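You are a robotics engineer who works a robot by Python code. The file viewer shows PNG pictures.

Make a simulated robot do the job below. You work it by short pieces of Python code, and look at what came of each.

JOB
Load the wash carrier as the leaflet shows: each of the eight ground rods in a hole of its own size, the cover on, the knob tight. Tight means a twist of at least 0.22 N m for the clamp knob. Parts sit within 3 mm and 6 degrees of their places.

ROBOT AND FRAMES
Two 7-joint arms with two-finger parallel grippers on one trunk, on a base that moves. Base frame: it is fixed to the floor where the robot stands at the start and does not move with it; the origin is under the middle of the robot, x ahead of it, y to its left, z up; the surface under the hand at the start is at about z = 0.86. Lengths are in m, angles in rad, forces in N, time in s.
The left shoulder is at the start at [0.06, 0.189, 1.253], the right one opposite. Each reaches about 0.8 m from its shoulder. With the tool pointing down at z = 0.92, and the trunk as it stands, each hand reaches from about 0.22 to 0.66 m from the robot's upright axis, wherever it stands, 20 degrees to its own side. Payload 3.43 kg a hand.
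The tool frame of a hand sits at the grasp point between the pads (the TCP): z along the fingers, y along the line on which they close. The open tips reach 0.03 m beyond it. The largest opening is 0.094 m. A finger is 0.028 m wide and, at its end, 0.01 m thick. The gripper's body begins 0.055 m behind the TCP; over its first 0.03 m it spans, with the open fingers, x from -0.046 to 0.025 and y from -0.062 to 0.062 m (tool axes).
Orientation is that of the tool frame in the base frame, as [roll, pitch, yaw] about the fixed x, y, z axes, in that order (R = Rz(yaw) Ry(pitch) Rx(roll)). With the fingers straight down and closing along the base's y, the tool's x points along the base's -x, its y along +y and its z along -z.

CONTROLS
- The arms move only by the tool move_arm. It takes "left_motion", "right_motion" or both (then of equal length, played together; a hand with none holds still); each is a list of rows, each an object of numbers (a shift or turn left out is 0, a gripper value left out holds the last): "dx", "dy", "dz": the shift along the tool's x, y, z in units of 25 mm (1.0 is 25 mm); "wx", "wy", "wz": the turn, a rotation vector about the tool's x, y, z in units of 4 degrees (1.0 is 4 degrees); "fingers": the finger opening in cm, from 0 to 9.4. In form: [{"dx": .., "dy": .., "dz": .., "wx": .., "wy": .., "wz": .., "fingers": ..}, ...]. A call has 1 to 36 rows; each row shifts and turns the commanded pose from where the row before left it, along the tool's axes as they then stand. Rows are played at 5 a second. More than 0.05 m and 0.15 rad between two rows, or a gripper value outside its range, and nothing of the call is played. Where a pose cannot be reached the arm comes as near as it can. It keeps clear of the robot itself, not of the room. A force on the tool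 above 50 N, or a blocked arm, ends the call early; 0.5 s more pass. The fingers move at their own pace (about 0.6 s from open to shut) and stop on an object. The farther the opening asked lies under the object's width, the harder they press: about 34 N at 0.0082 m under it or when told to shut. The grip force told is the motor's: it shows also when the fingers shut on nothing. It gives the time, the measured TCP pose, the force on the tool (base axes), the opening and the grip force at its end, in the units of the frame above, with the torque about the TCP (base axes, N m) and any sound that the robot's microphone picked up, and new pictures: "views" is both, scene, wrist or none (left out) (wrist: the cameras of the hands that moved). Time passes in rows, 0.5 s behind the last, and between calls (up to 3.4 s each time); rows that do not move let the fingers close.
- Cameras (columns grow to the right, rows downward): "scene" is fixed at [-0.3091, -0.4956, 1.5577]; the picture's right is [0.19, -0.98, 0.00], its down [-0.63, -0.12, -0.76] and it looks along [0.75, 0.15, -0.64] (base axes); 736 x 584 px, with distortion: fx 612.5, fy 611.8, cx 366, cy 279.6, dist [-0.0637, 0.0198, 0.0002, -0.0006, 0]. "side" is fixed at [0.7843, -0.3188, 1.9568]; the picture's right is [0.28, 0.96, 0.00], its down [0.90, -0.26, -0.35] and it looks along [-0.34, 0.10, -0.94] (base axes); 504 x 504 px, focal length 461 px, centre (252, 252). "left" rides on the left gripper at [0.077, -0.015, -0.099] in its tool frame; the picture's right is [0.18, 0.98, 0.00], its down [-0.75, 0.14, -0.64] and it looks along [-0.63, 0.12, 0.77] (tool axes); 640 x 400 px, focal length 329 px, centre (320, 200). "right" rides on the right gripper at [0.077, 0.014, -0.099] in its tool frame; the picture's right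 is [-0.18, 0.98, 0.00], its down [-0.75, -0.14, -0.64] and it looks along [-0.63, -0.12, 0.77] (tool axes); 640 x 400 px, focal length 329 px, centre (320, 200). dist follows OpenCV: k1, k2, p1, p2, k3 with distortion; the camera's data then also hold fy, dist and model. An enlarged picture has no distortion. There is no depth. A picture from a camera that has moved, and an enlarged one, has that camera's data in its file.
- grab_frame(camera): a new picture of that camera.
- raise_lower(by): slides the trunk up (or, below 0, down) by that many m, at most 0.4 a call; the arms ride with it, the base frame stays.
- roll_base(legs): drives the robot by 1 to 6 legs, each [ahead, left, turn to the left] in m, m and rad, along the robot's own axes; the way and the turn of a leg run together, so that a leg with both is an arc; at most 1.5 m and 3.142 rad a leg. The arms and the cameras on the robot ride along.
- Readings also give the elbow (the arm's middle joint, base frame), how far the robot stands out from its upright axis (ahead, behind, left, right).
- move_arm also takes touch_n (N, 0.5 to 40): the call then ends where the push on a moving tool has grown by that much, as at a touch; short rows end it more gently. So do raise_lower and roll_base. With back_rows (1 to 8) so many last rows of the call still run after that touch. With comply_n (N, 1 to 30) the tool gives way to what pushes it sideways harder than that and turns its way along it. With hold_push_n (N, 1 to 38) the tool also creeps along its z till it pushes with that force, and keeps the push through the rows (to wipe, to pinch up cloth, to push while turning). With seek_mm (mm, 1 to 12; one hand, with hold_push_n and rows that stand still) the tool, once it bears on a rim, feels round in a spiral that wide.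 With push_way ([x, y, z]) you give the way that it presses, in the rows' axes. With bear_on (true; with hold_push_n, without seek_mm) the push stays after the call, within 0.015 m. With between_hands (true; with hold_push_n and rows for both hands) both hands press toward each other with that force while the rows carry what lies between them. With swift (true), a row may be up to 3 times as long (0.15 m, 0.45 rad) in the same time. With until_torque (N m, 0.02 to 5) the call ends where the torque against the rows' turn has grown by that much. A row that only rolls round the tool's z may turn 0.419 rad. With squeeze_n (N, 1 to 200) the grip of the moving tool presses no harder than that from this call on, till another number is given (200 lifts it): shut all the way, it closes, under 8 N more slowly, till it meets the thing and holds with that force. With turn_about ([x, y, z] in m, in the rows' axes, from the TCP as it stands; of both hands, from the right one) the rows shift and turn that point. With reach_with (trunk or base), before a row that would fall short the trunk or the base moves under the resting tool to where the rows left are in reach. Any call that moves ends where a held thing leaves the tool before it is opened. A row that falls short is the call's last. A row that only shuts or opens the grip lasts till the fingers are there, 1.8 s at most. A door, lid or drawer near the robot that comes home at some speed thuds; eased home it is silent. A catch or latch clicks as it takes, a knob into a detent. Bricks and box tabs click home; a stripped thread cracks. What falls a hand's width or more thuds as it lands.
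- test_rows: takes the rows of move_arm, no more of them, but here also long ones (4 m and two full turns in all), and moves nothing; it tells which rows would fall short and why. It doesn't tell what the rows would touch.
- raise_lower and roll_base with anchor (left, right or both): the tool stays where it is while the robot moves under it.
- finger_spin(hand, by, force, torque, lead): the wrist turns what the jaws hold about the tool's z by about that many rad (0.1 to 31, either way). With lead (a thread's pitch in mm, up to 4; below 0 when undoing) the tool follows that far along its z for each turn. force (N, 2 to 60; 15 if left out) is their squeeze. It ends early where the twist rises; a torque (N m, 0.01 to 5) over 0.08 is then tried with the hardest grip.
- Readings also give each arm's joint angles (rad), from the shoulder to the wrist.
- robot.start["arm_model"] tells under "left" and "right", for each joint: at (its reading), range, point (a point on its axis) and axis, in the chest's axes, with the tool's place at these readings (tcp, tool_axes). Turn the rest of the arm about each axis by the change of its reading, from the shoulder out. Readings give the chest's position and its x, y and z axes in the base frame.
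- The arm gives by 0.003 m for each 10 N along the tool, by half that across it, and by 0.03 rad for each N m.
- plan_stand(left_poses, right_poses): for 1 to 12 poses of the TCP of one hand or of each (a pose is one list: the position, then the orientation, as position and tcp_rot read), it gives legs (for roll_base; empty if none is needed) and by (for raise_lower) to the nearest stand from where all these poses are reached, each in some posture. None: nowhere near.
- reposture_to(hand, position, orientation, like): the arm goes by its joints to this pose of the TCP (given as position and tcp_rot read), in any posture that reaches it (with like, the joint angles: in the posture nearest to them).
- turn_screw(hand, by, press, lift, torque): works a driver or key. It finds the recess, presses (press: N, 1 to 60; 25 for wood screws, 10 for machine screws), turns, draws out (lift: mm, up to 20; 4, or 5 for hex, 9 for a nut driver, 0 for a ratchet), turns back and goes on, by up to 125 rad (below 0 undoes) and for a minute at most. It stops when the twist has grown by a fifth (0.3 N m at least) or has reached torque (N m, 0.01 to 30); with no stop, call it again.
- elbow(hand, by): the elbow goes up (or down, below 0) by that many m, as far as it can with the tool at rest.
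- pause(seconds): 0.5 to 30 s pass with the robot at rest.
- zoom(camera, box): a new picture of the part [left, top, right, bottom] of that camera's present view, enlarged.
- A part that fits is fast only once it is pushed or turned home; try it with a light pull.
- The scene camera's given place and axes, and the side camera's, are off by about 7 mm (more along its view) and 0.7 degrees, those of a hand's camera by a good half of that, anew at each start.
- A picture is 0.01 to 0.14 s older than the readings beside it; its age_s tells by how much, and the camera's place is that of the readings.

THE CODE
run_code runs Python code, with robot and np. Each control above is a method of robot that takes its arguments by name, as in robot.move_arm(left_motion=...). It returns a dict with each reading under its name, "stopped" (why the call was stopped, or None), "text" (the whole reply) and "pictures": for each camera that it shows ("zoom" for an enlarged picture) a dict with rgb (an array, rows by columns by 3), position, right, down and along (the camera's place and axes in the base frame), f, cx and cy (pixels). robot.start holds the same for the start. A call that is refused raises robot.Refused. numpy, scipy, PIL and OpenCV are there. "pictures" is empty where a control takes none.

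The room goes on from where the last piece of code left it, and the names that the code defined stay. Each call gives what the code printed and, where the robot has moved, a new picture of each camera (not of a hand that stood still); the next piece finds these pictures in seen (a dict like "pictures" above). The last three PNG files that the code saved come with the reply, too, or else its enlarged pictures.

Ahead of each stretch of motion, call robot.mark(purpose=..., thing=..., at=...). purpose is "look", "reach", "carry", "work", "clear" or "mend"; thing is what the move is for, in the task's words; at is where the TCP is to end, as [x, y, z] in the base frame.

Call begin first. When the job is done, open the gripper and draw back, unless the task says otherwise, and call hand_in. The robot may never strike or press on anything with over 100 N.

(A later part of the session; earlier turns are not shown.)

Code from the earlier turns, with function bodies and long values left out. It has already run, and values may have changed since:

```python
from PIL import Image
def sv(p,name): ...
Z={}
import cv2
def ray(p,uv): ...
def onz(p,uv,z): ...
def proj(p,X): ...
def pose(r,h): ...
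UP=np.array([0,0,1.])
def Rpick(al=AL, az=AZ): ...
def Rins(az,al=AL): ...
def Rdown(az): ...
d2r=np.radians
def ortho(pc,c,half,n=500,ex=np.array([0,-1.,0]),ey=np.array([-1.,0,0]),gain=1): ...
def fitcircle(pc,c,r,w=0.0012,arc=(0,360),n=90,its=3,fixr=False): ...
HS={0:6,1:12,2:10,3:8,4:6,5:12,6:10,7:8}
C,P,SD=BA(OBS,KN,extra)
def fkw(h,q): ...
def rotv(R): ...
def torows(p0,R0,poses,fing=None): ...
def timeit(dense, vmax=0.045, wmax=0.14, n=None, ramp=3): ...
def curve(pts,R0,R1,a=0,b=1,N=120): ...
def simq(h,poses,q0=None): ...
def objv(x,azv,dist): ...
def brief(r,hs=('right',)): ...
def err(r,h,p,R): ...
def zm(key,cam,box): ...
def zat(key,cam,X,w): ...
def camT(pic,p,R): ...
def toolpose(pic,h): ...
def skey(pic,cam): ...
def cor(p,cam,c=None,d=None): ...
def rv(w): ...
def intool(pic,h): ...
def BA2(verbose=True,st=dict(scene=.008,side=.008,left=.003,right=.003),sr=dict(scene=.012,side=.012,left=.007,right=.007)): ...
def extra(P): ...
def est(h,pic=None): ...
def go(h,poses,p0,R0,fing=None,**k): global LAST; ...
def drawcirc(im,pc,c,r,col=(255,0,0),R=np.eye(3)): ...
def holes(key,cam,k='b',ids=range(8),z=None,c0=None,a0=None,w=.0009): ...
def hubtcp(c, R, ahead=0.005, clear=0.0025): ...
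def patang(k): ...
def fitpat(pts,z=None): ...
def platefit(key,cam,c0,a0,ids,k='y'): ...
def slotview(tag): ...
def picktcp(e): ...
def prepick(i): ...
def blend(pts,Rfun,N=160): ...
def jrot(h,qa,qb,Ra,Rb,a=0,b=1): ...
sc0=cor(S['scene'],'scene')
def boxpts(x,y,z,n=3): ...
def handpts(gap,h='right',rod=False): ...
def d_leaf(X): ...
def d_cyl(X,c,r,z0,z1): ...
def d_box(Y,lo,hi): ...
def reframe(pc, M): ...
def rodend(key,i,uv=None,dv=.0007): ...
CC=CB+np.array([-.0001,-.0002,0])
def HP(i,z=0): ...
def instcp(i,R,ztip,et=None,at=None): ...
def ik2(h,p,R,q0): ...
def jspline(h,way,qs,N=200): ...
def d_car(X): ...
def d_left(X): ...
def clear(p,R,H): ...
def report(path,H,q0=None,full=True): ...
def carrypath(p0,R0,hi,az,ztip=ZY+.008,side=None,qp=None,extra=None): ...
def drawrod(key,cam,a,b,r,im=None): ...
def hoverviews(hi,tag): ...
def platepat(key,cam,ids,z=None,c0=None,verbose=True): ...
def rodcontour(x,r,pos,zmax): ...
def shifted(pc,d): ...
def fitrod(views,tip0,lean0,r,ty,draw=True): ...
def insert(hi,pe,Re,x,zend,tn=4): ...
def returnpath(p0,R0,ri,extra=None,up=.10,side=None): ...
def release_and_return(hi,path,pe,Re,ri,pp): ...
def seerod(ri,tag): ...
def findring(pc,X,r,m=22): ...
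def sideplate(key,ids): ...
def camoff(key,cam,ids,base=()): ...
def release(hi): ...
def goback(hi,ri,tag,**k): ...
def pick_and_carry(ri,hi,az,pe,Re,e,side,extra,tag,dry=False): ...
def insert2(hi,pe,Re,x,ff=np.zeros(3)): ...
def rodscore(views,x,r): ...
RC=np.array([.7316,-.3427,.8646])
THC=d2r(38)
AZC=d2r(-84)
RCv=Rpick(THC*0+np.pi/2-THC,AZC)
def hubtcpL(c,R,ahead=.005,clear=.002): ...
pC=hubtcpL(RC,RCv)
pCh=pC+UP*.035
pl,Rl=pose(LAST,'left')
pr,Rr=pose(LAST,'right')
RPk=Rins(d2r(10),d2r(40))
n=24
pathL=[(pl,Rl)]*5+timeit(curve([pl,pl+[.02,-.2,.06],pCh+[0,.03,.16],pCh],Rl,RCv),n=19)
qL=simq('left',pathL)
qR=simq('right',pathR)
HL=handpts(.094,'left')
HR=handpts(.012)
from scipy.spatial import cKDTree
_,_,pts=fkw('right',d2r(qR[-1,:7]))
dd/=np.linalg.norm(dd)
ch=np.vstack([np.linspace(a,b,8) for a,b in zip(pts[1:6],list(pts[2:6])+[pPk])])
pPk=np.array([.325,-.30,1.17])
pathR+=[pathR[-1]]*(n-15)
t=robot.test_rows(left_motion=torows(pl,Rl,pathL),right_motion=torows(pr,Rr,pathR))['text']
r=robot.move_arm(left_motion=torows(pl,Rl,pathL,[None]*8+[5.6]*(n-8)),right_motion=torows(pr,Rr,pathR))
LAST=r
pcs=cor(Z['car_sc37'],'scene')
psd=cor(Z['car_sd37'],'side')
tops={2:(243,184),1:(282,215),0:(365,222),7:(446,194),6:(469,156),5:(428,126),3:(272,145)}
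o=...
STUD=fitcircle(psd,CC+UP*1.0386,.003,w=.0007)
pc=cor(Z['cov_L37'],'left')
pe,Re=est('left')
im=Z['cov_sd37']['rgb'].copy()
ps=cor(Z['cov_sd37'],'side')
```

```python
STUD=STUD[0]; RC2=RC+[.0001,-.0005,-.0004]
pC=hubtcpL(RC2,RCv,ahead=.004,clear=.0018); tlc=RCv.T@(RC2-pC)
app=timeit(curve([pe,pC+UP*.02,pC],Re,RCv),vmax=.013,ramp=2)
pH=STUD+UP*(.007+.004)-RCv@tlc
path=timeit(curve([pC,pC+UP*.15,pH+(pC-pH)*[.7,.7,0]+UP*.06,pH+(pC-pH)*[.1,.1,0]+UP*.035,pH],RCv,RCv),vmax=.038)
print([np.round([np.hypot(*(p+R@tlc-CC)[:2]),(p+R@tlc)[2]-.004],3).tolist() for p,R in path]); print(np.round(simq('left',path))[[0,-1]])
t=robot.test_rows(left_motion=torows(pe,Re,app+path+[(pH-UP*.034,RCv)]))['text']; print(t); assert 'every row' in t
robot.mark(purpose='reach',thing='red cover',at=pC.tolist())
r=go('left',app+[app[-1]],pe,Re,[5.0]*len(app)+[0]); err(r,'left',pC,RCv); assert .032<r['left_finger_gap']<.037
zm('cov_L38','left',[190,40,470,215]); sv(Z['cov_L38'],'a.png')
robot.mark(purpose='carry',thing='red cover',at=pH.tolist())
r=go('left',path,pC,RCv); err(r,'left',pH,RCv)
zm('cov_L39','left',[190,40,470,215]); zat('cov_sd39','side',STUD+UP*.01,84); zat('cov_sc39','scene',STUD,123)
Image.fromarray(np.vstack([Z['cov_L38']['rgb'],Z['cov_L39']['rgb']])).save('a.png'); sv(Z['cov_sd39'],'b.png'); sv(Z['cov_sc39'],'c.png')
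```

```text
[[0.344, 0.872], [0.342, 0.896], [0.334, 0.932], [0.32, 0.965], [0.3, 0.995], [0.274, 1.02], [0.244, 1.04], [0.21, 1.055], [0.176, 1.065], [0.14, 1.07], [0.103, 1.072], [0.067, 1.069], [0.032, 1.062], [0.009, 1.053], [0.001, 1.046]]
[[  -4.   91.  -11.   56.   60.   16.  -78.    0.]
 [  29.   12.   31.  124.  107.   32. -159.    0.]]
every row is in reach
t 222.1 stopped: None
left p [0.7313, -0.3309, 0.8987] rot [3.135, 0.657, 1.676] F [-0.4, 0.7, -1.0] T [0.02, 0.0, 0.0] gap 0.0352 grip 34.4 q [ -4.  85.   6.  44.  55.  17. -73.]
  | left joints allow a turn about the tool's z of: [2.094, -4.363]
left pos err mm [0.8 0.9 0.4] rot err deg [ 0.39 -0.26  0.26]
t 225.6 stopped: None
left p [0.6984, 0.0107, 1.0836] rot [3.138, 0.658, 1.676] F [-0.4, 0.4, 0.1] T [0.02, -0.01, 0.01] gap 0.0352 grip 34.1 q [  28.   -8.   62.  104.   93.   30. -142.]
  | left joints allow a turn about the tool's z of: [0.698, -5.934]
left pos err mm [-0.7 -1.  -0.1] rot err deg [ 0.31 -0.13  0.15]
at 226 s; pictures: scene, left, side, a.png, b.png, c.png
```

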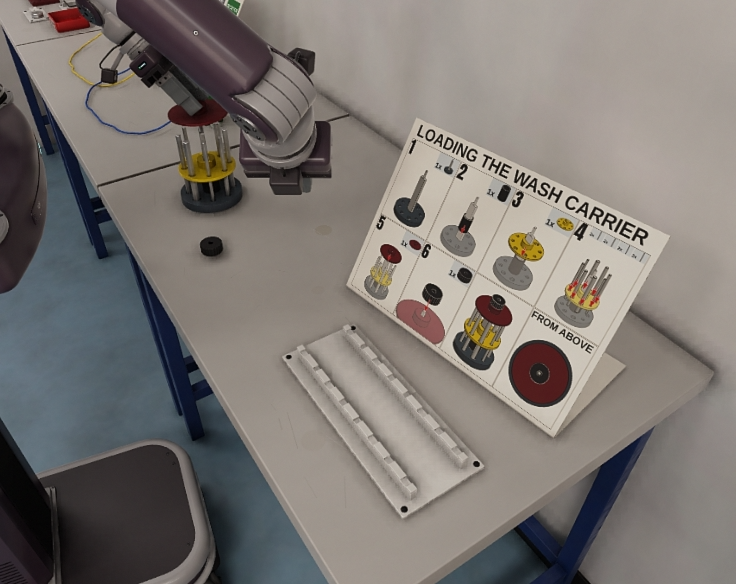

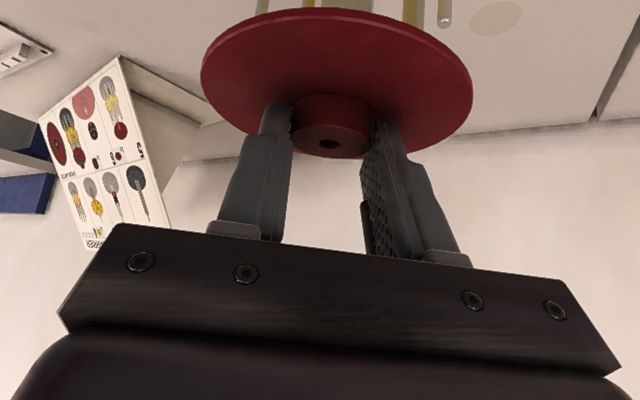

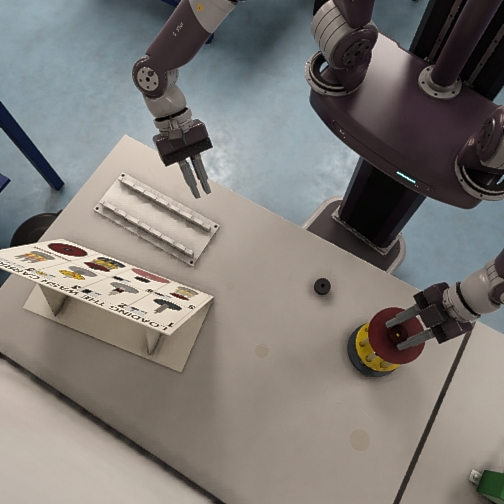

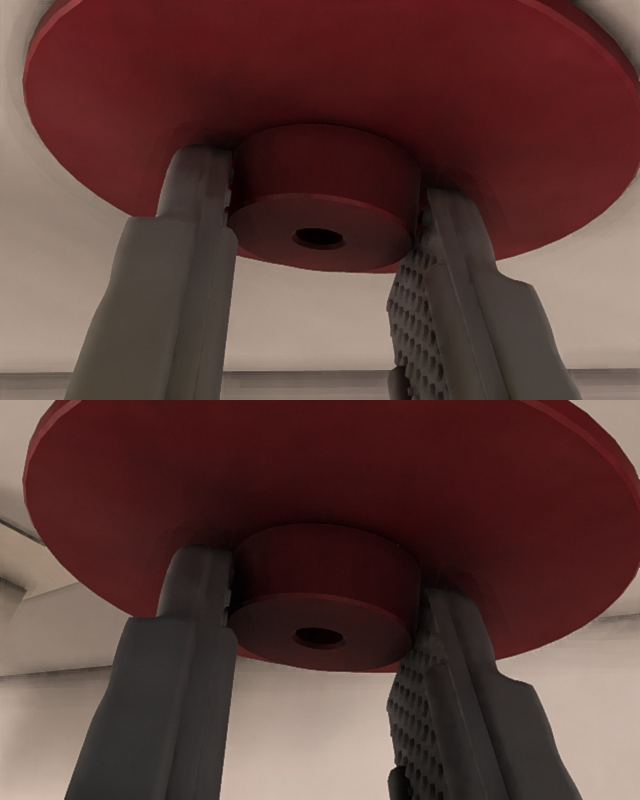

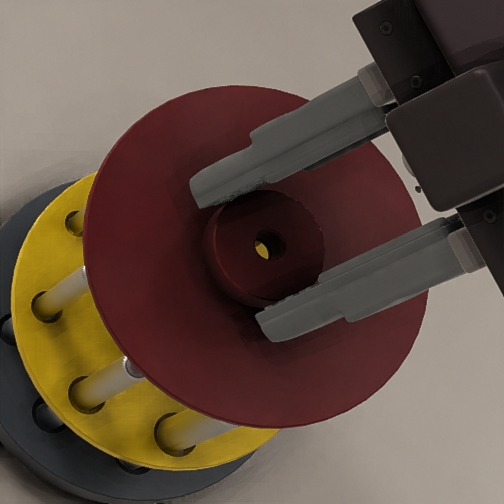

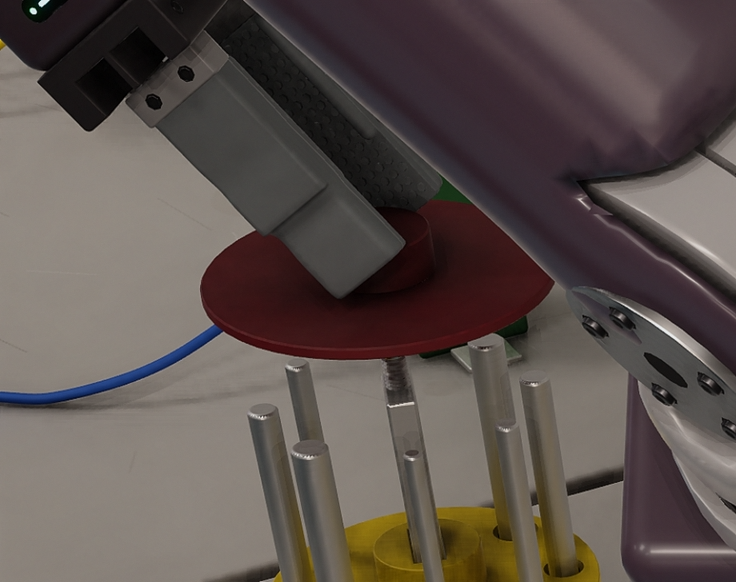

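```python
def covfit(tag,z0,c0=None):
    ps,pc=cor(Z['cov_sd'+tag],'side'),cor(Z['cov_sc'+tag],'scene'); c0=STUD*[1,1,0] if c0 is None else c0
    for z in z0+np.array([-.001,0,.001]):
        a=fitcircle(ps,c0+UP*z,.0559,w=.003,arc=(-30,60),fixr=False,its=1)
        a1=fitcircle(ps,c0+UP*z,.0559,w=.003,arc=(120,420),fixr=True,its=5)
        b=fitcircle(pc,a1[0],.0557,w=.0012,arc=(70,125),fixr=True,its=3)
        b2=fitcircle(pc,a1[0]-UP*.0037,.0558,w=.0012,arc=(140,280),fixr=True,its=3)
        print(round(z,4),'side',np.round((a1[0]-STUD)[:2]*1e3,2),round(a1[2],2),'scene',np.round((b[0]-STUD)[:2]*1e3,2),np.round((b2[0]-STUD)[:2]*1e3,2),round(b2[2],2))
    a=fitcircle(ps,c0+UP*z0,.0559,w=.003,arc=(120,420),fixr=True,its=5)[0]
    ims=[]
    for p,k in ((ps,'cov_sd'),(pc,'cov_sc')):
        im=(255*(Z[k+tag]['rgb']/255)**.7).astype(np.uint8).copy()
        for dz,rr in ((0,.0559),(-.004,.0559),(.014,.0053)): drawcirc(im,p,a+UP*dz,rr,(0,255,0))
        ims.append(im[:504])
    Image.fromarray(np.hstack(ims)).save('a.png'); return a
pe,Re=est('left'); print(pe+Re@tlc-STUD)
a=covfit('39',1.0496)
```

```text
[-0.0019 -0.      0.0108]
1.0486 side [-0.68 -0.91] 0.07 scene [3.46 1.55] [-0.49 -0.59] 0.17
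1.0496 side [-0.62 -1.16] 0.08 scene [2.46 0.85] [-0.49 -0.81] 0.16
1.0506 side [-0.55 -1.42] 0.09 scene [ 0.51 -0.23] [ 1.09 -0.83] 0.08
at 226 s; pictures: a.png
```

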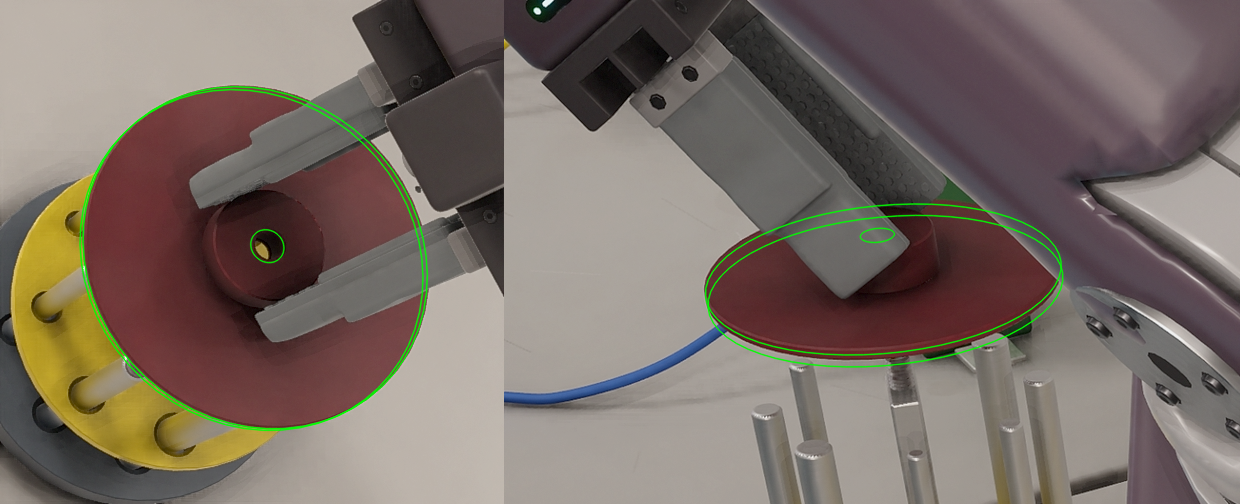

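```python
a=covfit('39',1.0516,STUD*[1,1,0]+[-.0005,-.0015,0])
ps=cor(Z['cov_sd39'],'side'); h=fitcircle(ps,onz(ps,(270,243),1.0656),.0053,w=.0006); print('hole',(h[0]-STUD)*1e3,h[1:])
```

```text
1.0506 side [-0.55 -1.42] 0.09 scene [ 0.51 -0.23] [ 1.09 -0.83] 0.08
1.0516 side [-0.49 -1.69] 0.1 scene [-1.49 -1.34] [-0.6  -1.06] 0.1
1.0526 side [-0.42 -1.99] 0.09 scene [-3.53 -2.46] [-2.47 -2.  ] 0.1
hole [-0.6119 -0.6971 27.    ] (np.float64(0.005067180894304094), np.float64(0.07117380127657108))
at 226 s; pictures: a.png
```

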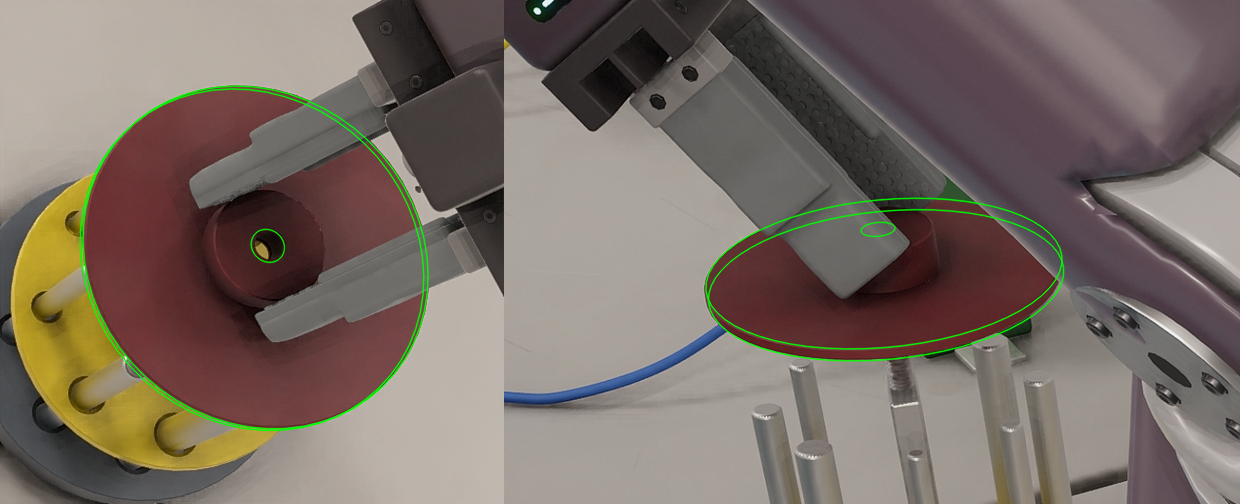

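```python
c=np.array([.0005,.0013,0]); pr0=pose(LAST,'left')[0]
poses=[(pe+c-UP*.004,Re),(pe+c-UP*.02,Re),(pe+c-UP*.036,Re)]
robot.mark(purpose='carry',thing='red cover',at=poses[-1][0].tolist())
r=go('left',poses,pe,Re,touch_n=6); d=pose(r,'left')[0]-pr0; print('moved',d*1e3)
zm('cov_L40','left',[190,40,470,215]); zat('cov_sd40','side',STUD-UP*.02,84); zat('cov_sc40','scene',STUD-UP*.02,123)
a=covfit('40',1.0512+d[2]); sv(Z['cov_L40'],'b.png')
```

```text
t 227.5 stopped: None
left p [0.6983, 0.0119, 1.0497] rot [3.135, 0.66, 1.673] F [1.4, -2.4, 0.3] T [-0.06, -0.05, 0.01] gap 0.0352 grip 34.1 q [  28.   -7.   71.   98.   99.   31. -150.]
  | left joints allow a turn about the tool's z of: [0.524, -6.109]
moved [ -0.1   1.2 -33.9]
1.0163 side [-0.51 -0.12] 0.08 scene [-0.02  0.75] [0.63 1.11] 0.11
1.0173 side [-0.45 -0.39] 0.09 scene [-1.85 -0.28] [-1.15  0.35] 0.09
1.0183 side [-0.37 -0.68] 0.09 scene [-3.76 -1.31] [-2.89 -0.49] 0.13
at 228 s; pictures: scene, left, side, a.png, b.png
```

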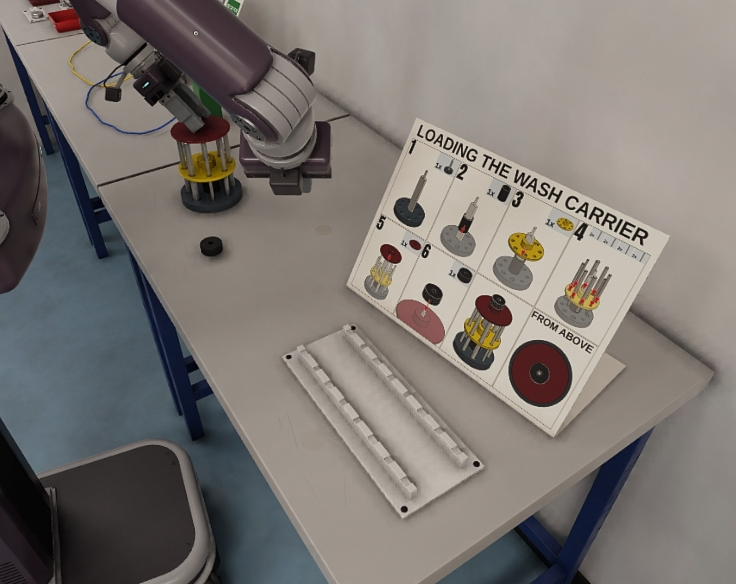

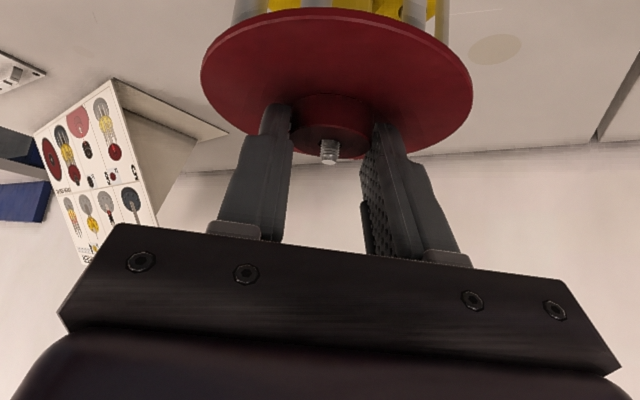

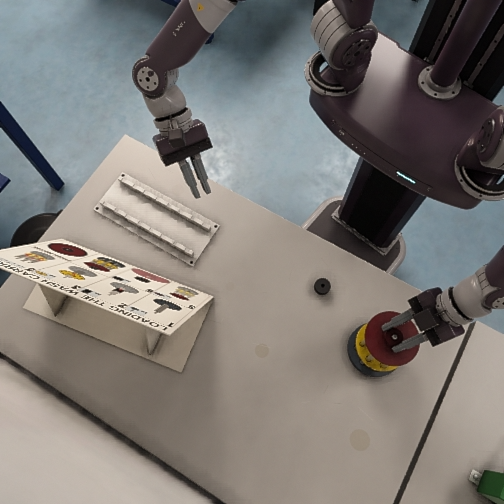

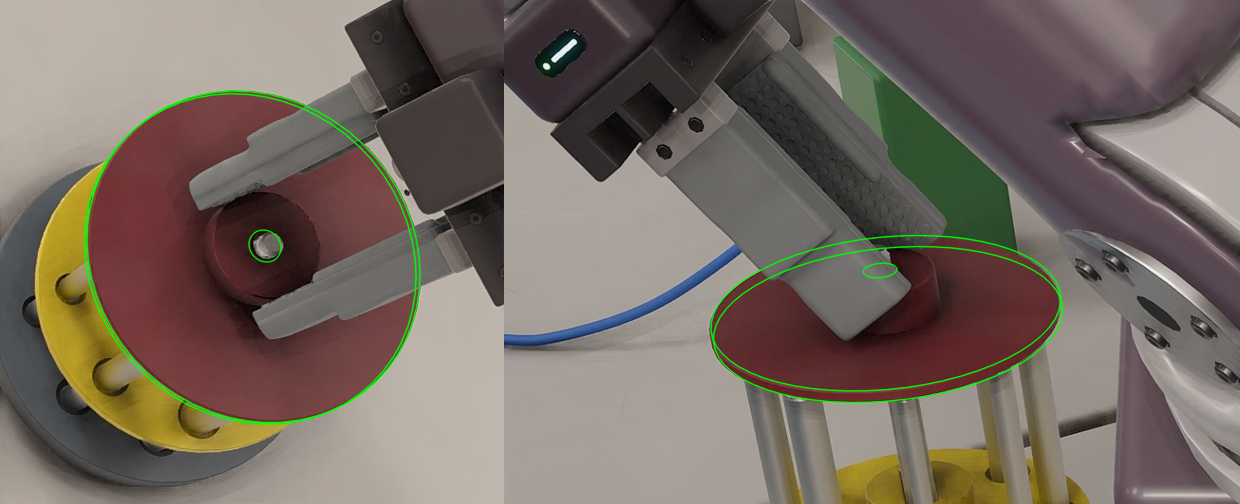

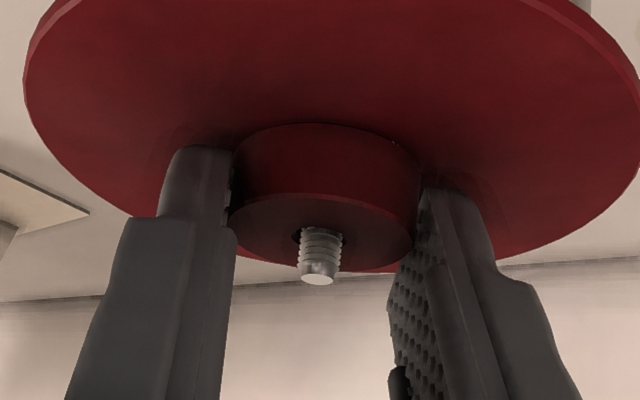

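```python
p,R=pose(LAST,'left')
robot.mark(purpose='clear',thing='red cover',at=p.tolist())
r=go('left',[(p,R)],p,R,[5.6]); p,R=pose(LAST,'left')
KN0=P['knob'].copy(); RN=Rdown(d2r(-65)); pN=KN0-UP*.015+UP*.03; pNh=pN+UP*.035
path=timeit(curve([p,p+UP*.11,p*[.3,.3,0]+pNh*[.7,.7,0]+UP*1.17,pNh+UP*.14,pNh],R,RN,.08,.62),vmax=.035,wmax=.12)
q=simq('left',path); HL=handpts(.056,'left')
def d_car2(X): return min(d_cyl(X,CC,.065,.8,.882),d_cyl(X,CC,.058,.8,1.017),d_cyl(X,CC,.018,.8,1.031),d_cyl(X,CC,.004,.8,1.039))
for (a,A),qq in zip(path,q): print(np.round(a,3),np.round(qq).astype(int),round(d_car2(a+HL@A.T)*1e3))
t=robot.test_rows(left_motion=torows(p,R,path+[(pN,RN)]))['text']; print(t)
```

```text
t 228.3 stopped: None
left p [0.6974, 0.0136, 1.0497] rot [3.135, 0.66, 1.673] F [0.5, 0.9, 0.0] T [-0.01, 0.02, -0.02] gap 0.0561 grip 0.0 q [  28.   -7.   71.   98.   99.   31. -150.]
  | left joints allow a turn about the tool's z of: [0.524, -6.109]
[0.697 0.013 1.06 ] [  28   18   31  124  117   34 -171    0] 9
[0.693 0.012 1.082] [  27   13   32  125  113   32 -164    0] 19
[0.681 0.006 1.105] [  21    5   32  124  101   23 -143    0] 34
[ 0.664 -0.002  1.121] [  15    1   31  124   78   16 -110    0] 48
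[ 0.644 -0.011  1.129] [  7  -1  30 122  43  15 -67   0] 59
[ 0.622 -0.021  1.13 ] [  0   1  28 120  18  18 -32   0] 70
[ 0.6   -0.032  1.122] [ -6   4  27 117   6  23 -12   0] 74
[ 0.58  -0.041  1.108] [-11  10  25 115   1  27   0   0] 68
[ 0.561 -0.05   1.086] [-15  16  23 113   0  28   6   0] 64
[ 0.546 -0.057  1.059] [-18  21  23 113   0  23   9   0] 69
[ 0.535 -0.062  1.029] [-20  27  23 112   0  19  11   0] 75
[ 0.528 -0.065  0.997] [-21  33  22 111   0  14  13   0] 76
[ 0.525 -0.067  0.965] [-22  39  21 110   0  10  13   0] 69
[ 0.524 -0.068  0.944] [-22  44  20 109   0   7  14   0] 70
[ 0.523 -0.068  0.933] [-22  46  20 108   0   6  14   0] 70
every row is in reach
at 228 s; pictures: scene, left, side
```

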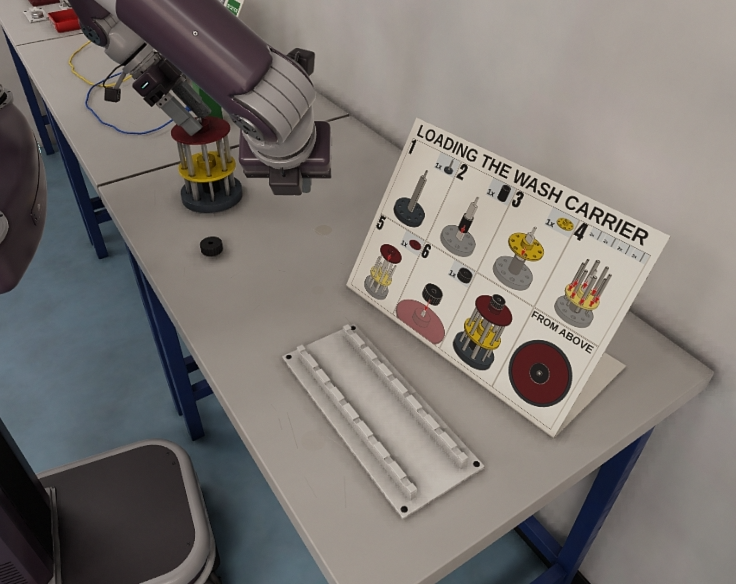

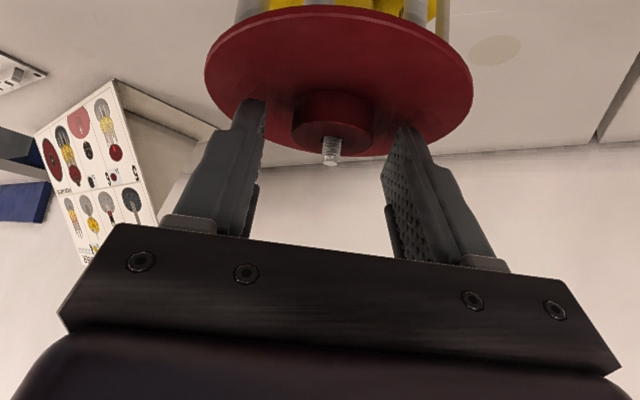

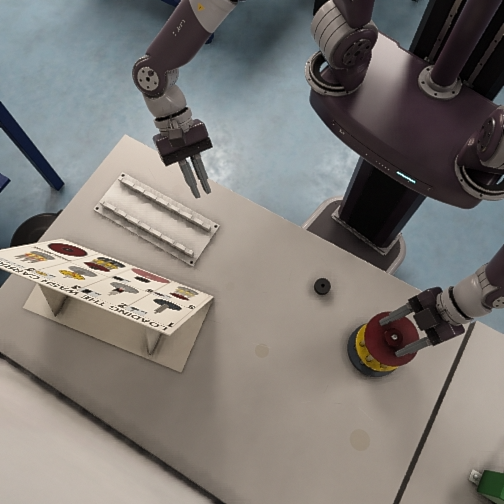

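```python
path=timeit(curve([p,p+UP*.11,p*[.3,.3,0]+pNh*[.7,.7,0]+UP*1.17,pNh+UP*.14,pNh],R,RN,.08,.62),vmax=.035,wmax=.075)
t=robot.test_rows(left_motion=torows(p,R,path+[(pN,RN)]))['text']; print(len(path),t); assert 'every row' in t
robot.mark(purpose='reach',thing='clamp knob',at=pNh.tolist())
r=go('left',path,p,R); err(r,'left',pNh,RN)
zm('kn_L41','left',[240,10,440,135]); sv(Z['kn_L41'],'a.png')
zat('cov_sd41','side',STUD-UP*.02,84); zat('cov_sc41','scene',STUD-UP*.02,123); sv(Z['cov_sd41'],'b.png'); sv(Z['cov_sc41'],'c.png')
```

```text
18 every row is in reach
t 232.2 stopped: None
left p [0.5227, -0.0691, 0.9327] rot [-3.14, -0.005, 2.01] F [0.0, 0.1, 0.6] T [0.0, 0.03, 0.05] gap 0.0561 grip 0.0 q [-22.  49.  18. 109.   1.   5.  12.]
  | left joints allow a turn about the tool's z of: [3.142, -2.967]
left pos err mm [-0.8 -1.5 -0.1] rot err deg [0.22 0.2  0.16]
at 232 s; pictures: scene, left, side, a.png, b.png, c.png
```

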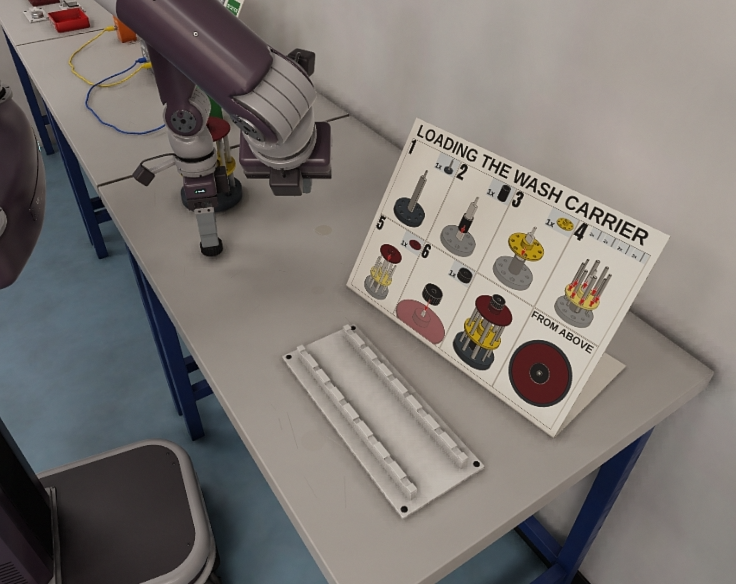

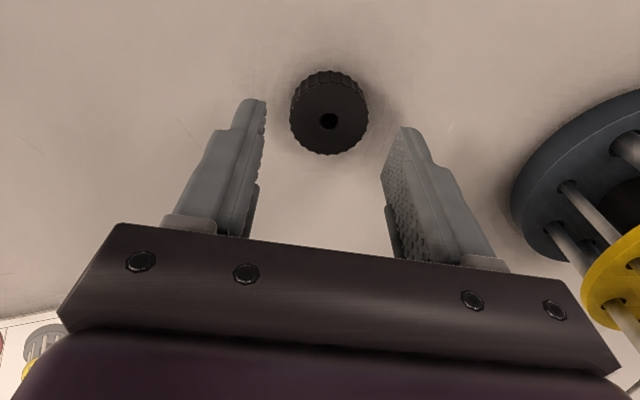

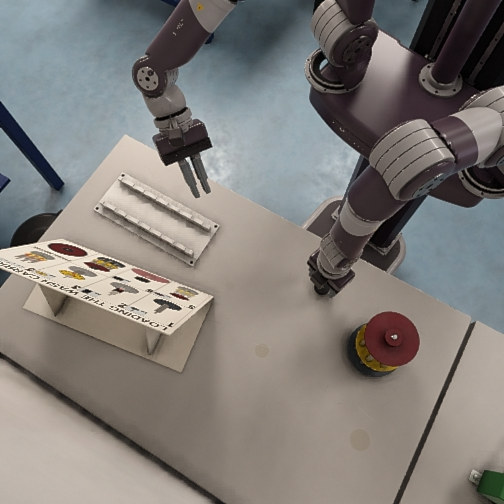

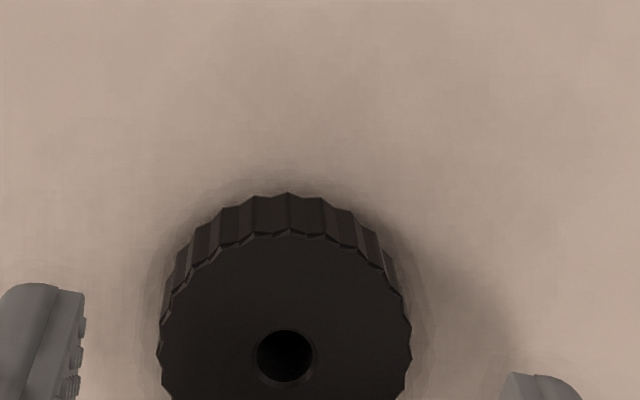

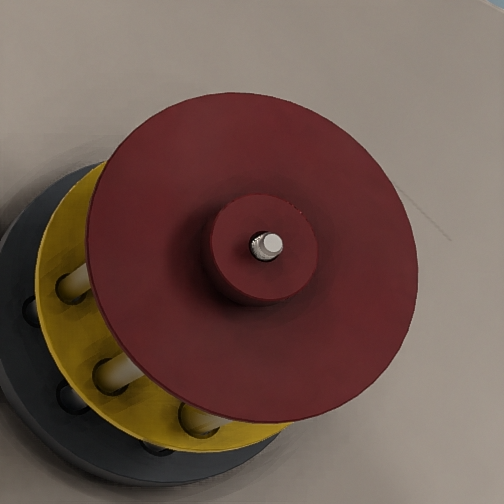

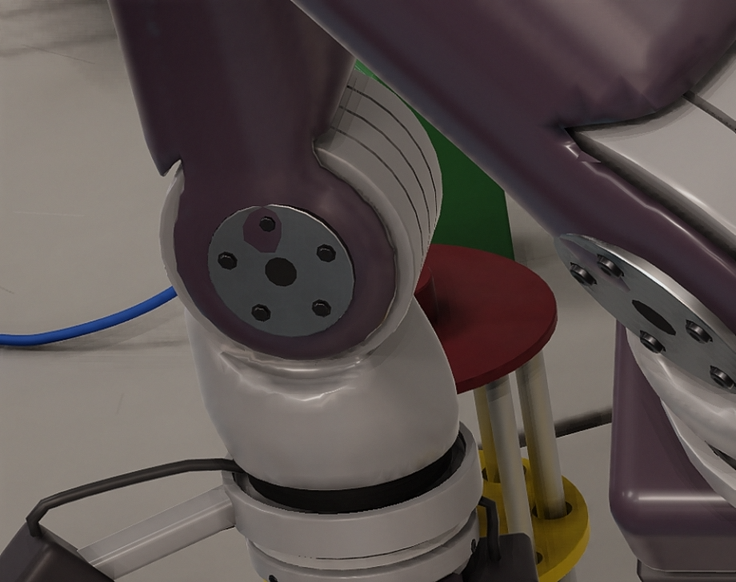

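```python
zm('kn_L41','left',[250,60,410,160]); pc=cor(Z['kn_L41'],'left'); pe,Re=est('left')
for z in (.8818,.8828,.8838):
    a=fitcircle(pc,KN0*[1,1,0]+UP*z,.005,w=.0012,its=4); b=fitcircle(pc,a[0],.019,w=.001,arc=(-150,20))
    print(z,(a[0]-KN0)[:2]*1e3,a[1:],(b[0]-KN0)[:2]*1e3,b[1:])
print('hand',(pe-pNh)*1e3,np.degrees(rotv(Re@RN.T)))
Image.fromarray(np.hstack([ortho(pc,KN0,.025,gain=2.5),ortho(cor(Z['sk_side'],'side'),KN0,.025,gain=2.5)])).save('a.png')
ps=cor(Z['cov_sd41'],'side'); s=fitcircle(ps,STUD,.003,w=.0007); print('stud',(s[0]-STUD)*1e3,s[1:])
pcs=cor(Z['cov_sc41'],'scene')
for z in (1.0136,1.0146,1.0156,1.0166):
    a=fitcircle(ps,STUD*[1,1,0]+UP*z,.0559,w=.0015,arc=(-30,150),its=4,fixr=True); h=fitcircle(ps,STUD*[1,1,0]+UP*(z+.014),.0178,w=.0008,arc=(0,200)); b=fitcircle(pcs,a[0],.0557,w=.001,arc=(-70,-10),fixr=True)
    print(z,(a[0]-STUD)[:2]*1e3,(h[0]-STUD)[:2]*1e3,(b[0]-STUD)[:2]*1e3)
```

```text
0.8818 [-0.2018 -1.3919] (np.float64(0.0043154116857508015), np.float64(0.010518267669471504)) [-0.2116 -1.4737] (np.float64(0.019336858009010322), np.float64(0.14040999798471993))
0.8828 [-0.5171 -1.008 ] (np.float64(0.004286416492889988), np.float64(0.010335271466557099)) [-0.5274 -1.0879] (np.float64(0.0192079956733828), np.float64(0.13843584028976774))
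0.8838 [-0.8325 -0.6241] (np.float64(0.004257419677323554), np.float64(0.010155521116525672)) [-0.8433 -0.7026] (np.float64(0.019078520518196727), np.float64(0.13763121420684007))
hand [-0.2843 -1.9718 -2.3941] [0.1678 0.1274 0.1773]
stud [-0.0138  0.0253  0.    ] (np.float64(0.003005006773792198), np.float64(0.033256976659672574))
1.0136 [-0.5797  0.3574] [-0.6144  0.5963] [0.8614 0.6516]
1.0146 [-0.5198 -0.0472] [-0.526   0.2539] [-1.0576 -0.1723]
1.0156 [-0.4614 -0.4504] [-0.4397 -0.0898] [-3.1485 -1.1005]
1.0166 [-0.402  -0.8584] [-0.3612 -0.4283] [0.7775 0.7841]
at 232 s; pictures: a.png
```

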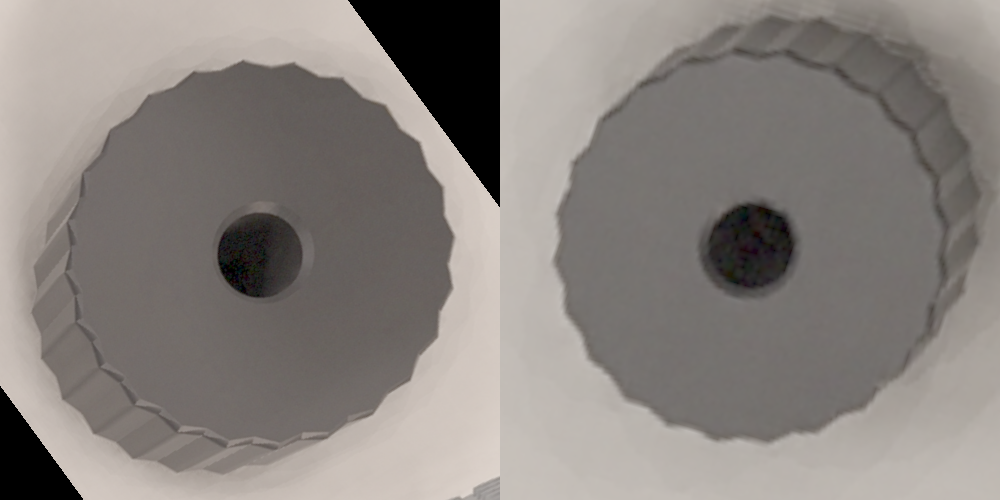

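```python
pN2=pN+[-.0003,-.0012,0.0003]
app=timeit(curve([pe,pN2+UP*.02,pN2],Re,RN),vmax=.013,ramp=2)
RN2=Rdown(d2r(-55)); tk=np.array([0,0,.037])   # underside of the knob in the tool frame
pH=STUD+UP*(.006+.037)
path=timeit(curve([pN2,pN2+UP*.16,pH+(pN2-pH)*[.85,.85,0]+UP*.06,pH+(pN2-pH)*[.12,.12,0]+UP*.03,pH],RN,RN2,.2,.9),vmax=.035)
HK=np.vstack([handpts(.038,'left'),boxpts((-.02,.02),(-.02,.02),(.015,.037))])
def d_car2(X): return min(d_cyl(X,CC,.065,.8,.882),d_cyl(X,CC,.058,.8,1.015),d_cyl(X,CC,.018,.8,1.029),d_cyl(X,CC,.004,.8,1.039))
print([round(d_car2(a+HK@A.T)*1e3) for a,A in path]); print(np.round(simq('left',path))[[0,-1]])
t=robot.test_rows(left_motion=torows(pe,Re,app+path))['text']; print(t); assert 'every row' in t
robot.mark(purpose='reach',thing='clamp knob',at=pN2.tolist())
r=go('left',app+[app[-1]],pe,Re,[5.2]*len(app)+[0]); err(r,'left',pN2,RN); assert .034<r['left_finger_gap']<.041
robot.mark(purpose='carry',thing='clamp knob',at=pH.tolist())
r=go('left',path,pN2,RN); err(r,'left',pH,RN2)
zm('kn_L42','left',[180,10,480,198]); sv(Z['kn_L42'],'a.png')
zat('kn_sc42','scene',STUD,123); sv(Z['kn_sc42'],'b.png'); zat('kn_sd42','side',STUD,84); sv(Z['kn_sd42'],'c.png')
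```

```text
[71, 71, 69, 78, 81, 71, 63, 56, 47, 24, 14, 6]
[[-22.  53.  18. 106.  -0.   3.  13.   0.]
 [ 10.  23.  20. 108.   0.  29.  -8.   0.]]
every row is in reach
t 233.9 stopped: None
left p [0.5232, -0.0677, 0.9012] rot [-3.141, 0.0, 2.008] F [-0.1, 0.2, 0.9] T [0.0, 0.01, 0.04] gap 0.0385 grip 33.8 q [-22.  52.  20. 106.   2.   2.  11.]
  | left joints allow a turn about the tool's z of: [6.109, -5.585]
left pos err mm [0.  1.1 3.1] rot err deg [-0.01  0.03  0.05]
t 237.3 stopped: None
left p [0.7001, 0.0007, 1.0821] rot [-3.139, 0.002, 2.178] F [-0.1, 0.0, -0.1] T [0.03, 0.03, -0.04] gap 0.0385 grip 34.2 q [ 10.  26.  10. 114.   1.  30.  -9.]
  | left joints allow a turn about the tool's z of: [2.793, -3.142]
left pos err mm [-0.1  0.4  0.5] rot err deg [-0.18  0.06 -0.21]
at 237 s; pictures: scene, left, side, a.png, b.png, c.png
```

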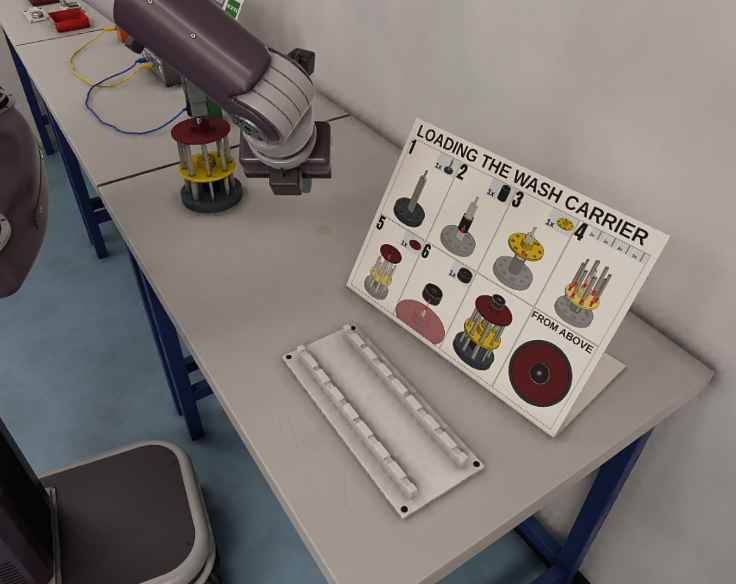

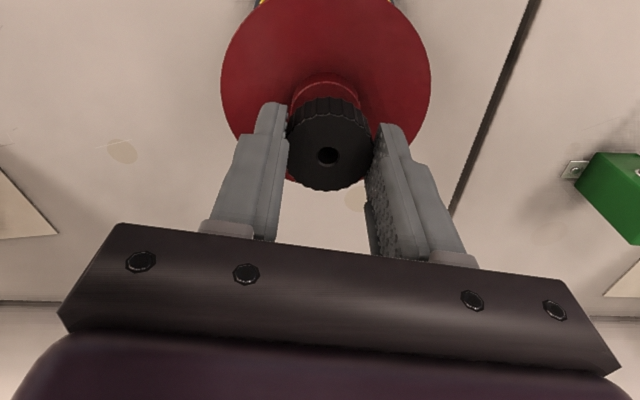

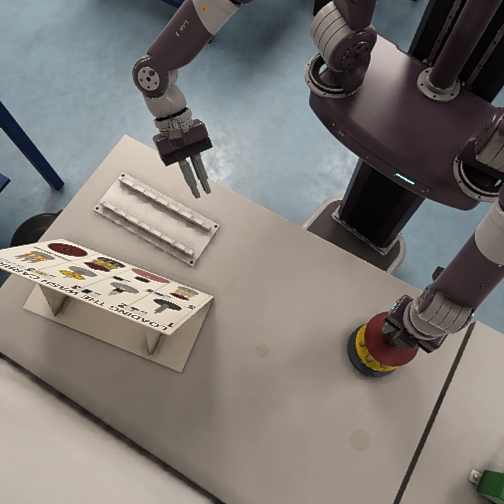

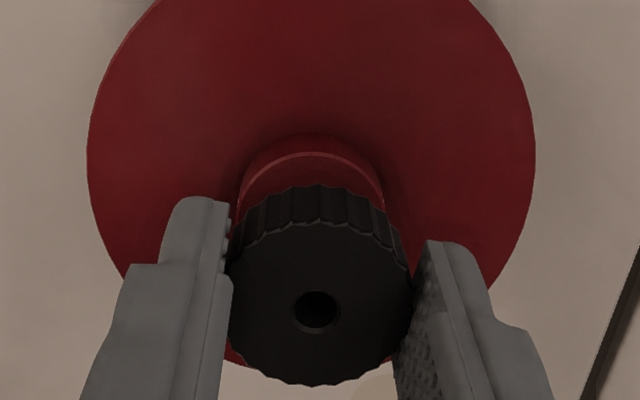

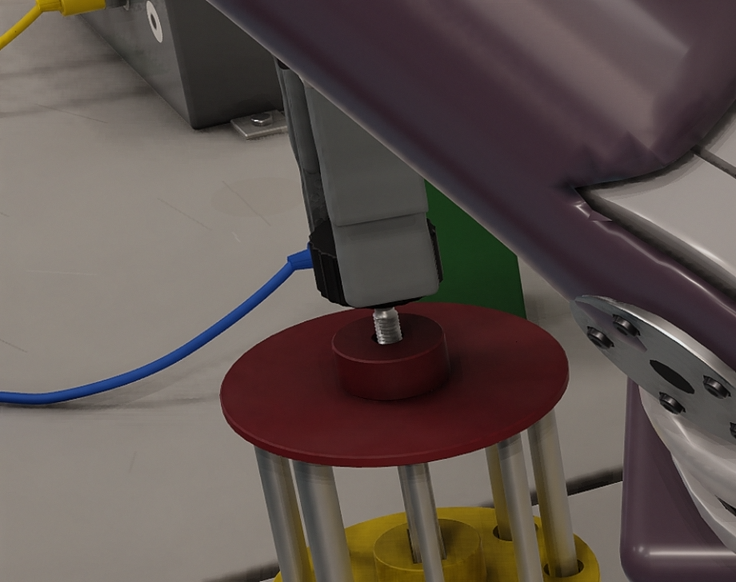

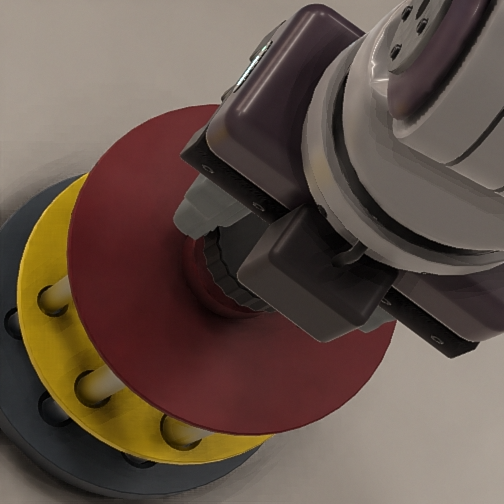

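```python
def knobfit(tag):
    pc=cor(Z['kn_L'+tag],'left'); pe,Re=est('left'); CV=STUD*[1,1,0]+[-.0005,0,1.0144]
    a=fitcircle(pc,CV,.0559,w=.003,arc=(10,240),its=5); s=a[1]/.0559; c=pc['position']+(a[0]-pc['position'])/s; d=c-CV
    print('cover r',a[1],a[2],'camera error',d*1e3)
    pc=shifted(pc,d); pe=pe-d
    for dz in (-.001,0,.001):
        z=pe[2]-.015+dz; k=fitcircle(pc,pe*[1,1,0]+UP*z,.0192,w=.0015,arc=(-120,10),its=3); h=fitcircle(pc,k[0],.0052,w=.0005,arc=(-150,60))
        print(round(z,4),'rim',np.round((k[0]-STUD)[:2]*1e3,2),round(k[1]*1e3,2),'hole',np.round((h[0]-STUD)[:2]*1e3,2),round(h[1]*1e3,2),round(h[2],2))
    print('tool axis',(pe+Re@[0,0,.025]-STUD)*1e3,np.degrees(Re[:2,2]))
    return pe,Re,pc
pe,Re,pc=knobfit('42')
zk=pe[2]-.015
Image.fromarray(ortho(pc,STUD*[1,1,0]+UP*zk,.025,gain=2.5)).save('a.png')
pcs=cor(Z['kn_sc42'],'scene'); im=(255*(Z['kn_sc42']['rgb']/255)**.6).astype(np.uint8).copy()
for z in (zk,zk-.016): drawcirc(im,pcs,STUD*[1,1,0]+UP*z,.0194,(0,255,0))
drawcirc(im,pcs,STUD,.003,(255,0,0))
Image.fromarray(im[180:380,280:480]).resize((800,800),Image.LANCZOS).save('b.png')
```

```text
cover r 0.05542195390620747 0.039795010608835446 camera error [ 0.7696 -1.6773 -1.4465]
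1.0678 rim [-1.4   1.86] 19.2 hole [-0.87  1.17] 5.01 0.03
1.0688 rim [-2.5   4.88] 21.62 hole [-2.26  4.41] 5.15 0.13
1.0698 rim [-4.39  6.79] 23.46 hole [-4.02  6.06] 4.98 0.17
tool axis [ 0.0375  1.2026 20.1925] [-0.0749 -0.2273]
at 237 s; pictures: a.png, b.png
```

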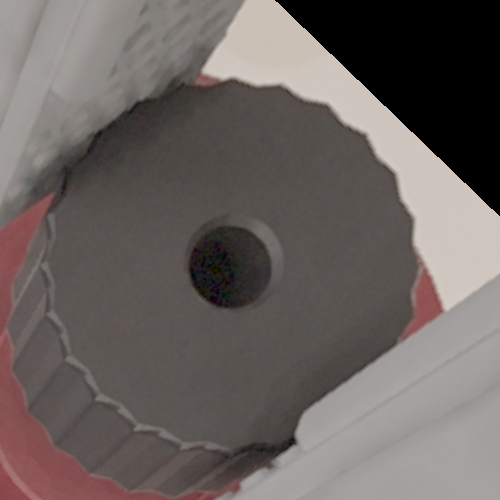

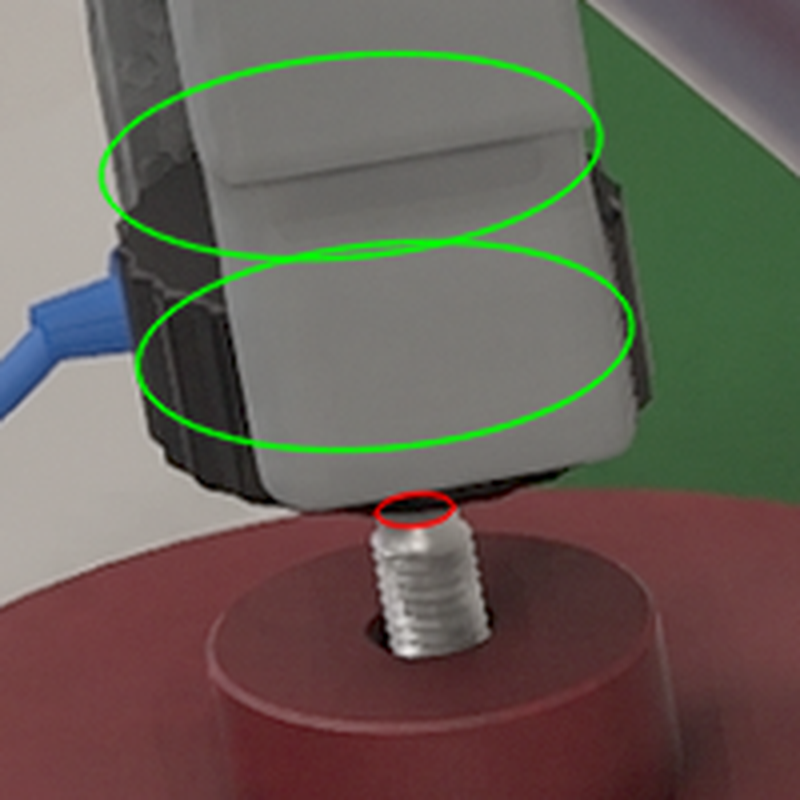

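```python
for z in (1.0623,1.0633,1.0643,1.0653):
    c0=onz(pc,(317,312),z); h=fitcircle(pc,c0,.0053,w=.0006,arc=(-150,60)); k=fitcircle(pc,h[0],.0192,w=.0008,arc=(-110,-10)); k2=fitcircle(pc,h[0],.0192,w=.0008,arc=(80,190))
    print(z,'hole',np.round((h[0]-STUD)[:2]*1e3,2),round(h[1]*1e3,2),round(h[2],2))
zk=1.0638
Image.fromarray(ortho(pc,STUD*[1,1,0]+UP*zk,.025,gain=2.5)).save('a.png')
im=(255*(Z['kn_sc42']['rgb']/255)**.6).astype(np.uint8).copy()
for z in (zk,zk-.016): drawcirc(im,pcs,STUD*[1,1,0]+UP*z,.0194,(0,255,0))
Image.fromarray(im[180:380,280:480]).resize((800,800),Image.LANCZOS).save('b.png')
ps=cor(Z['kn_sd42'],'side'); im=(255*(Z['kn_sd42']['rgb']/255)**.6).astype(np.uint8).copy()
for z in (zk,zk-.016): drawcirc(im,ps,STUD*[1,1,0]+UP*z,.0194,(0,255,0))
Image.fromarray(im[160:360,160:360]).resize((800,800),Image.LANCZOS).save('c.png')
```

```text
1.0623 hole [ 1.75 -1.19] 5.24 0.03
1.0633 hole [ 1.27 -0.76] 5.2 0.03
1.0643 hole [ 0.8  -0.33] 5.16 0.03
1.0653 hole [0.32 0.1 ] 5.12 0.03
at 237 s; pictures: a.png, b.png, c.png
```

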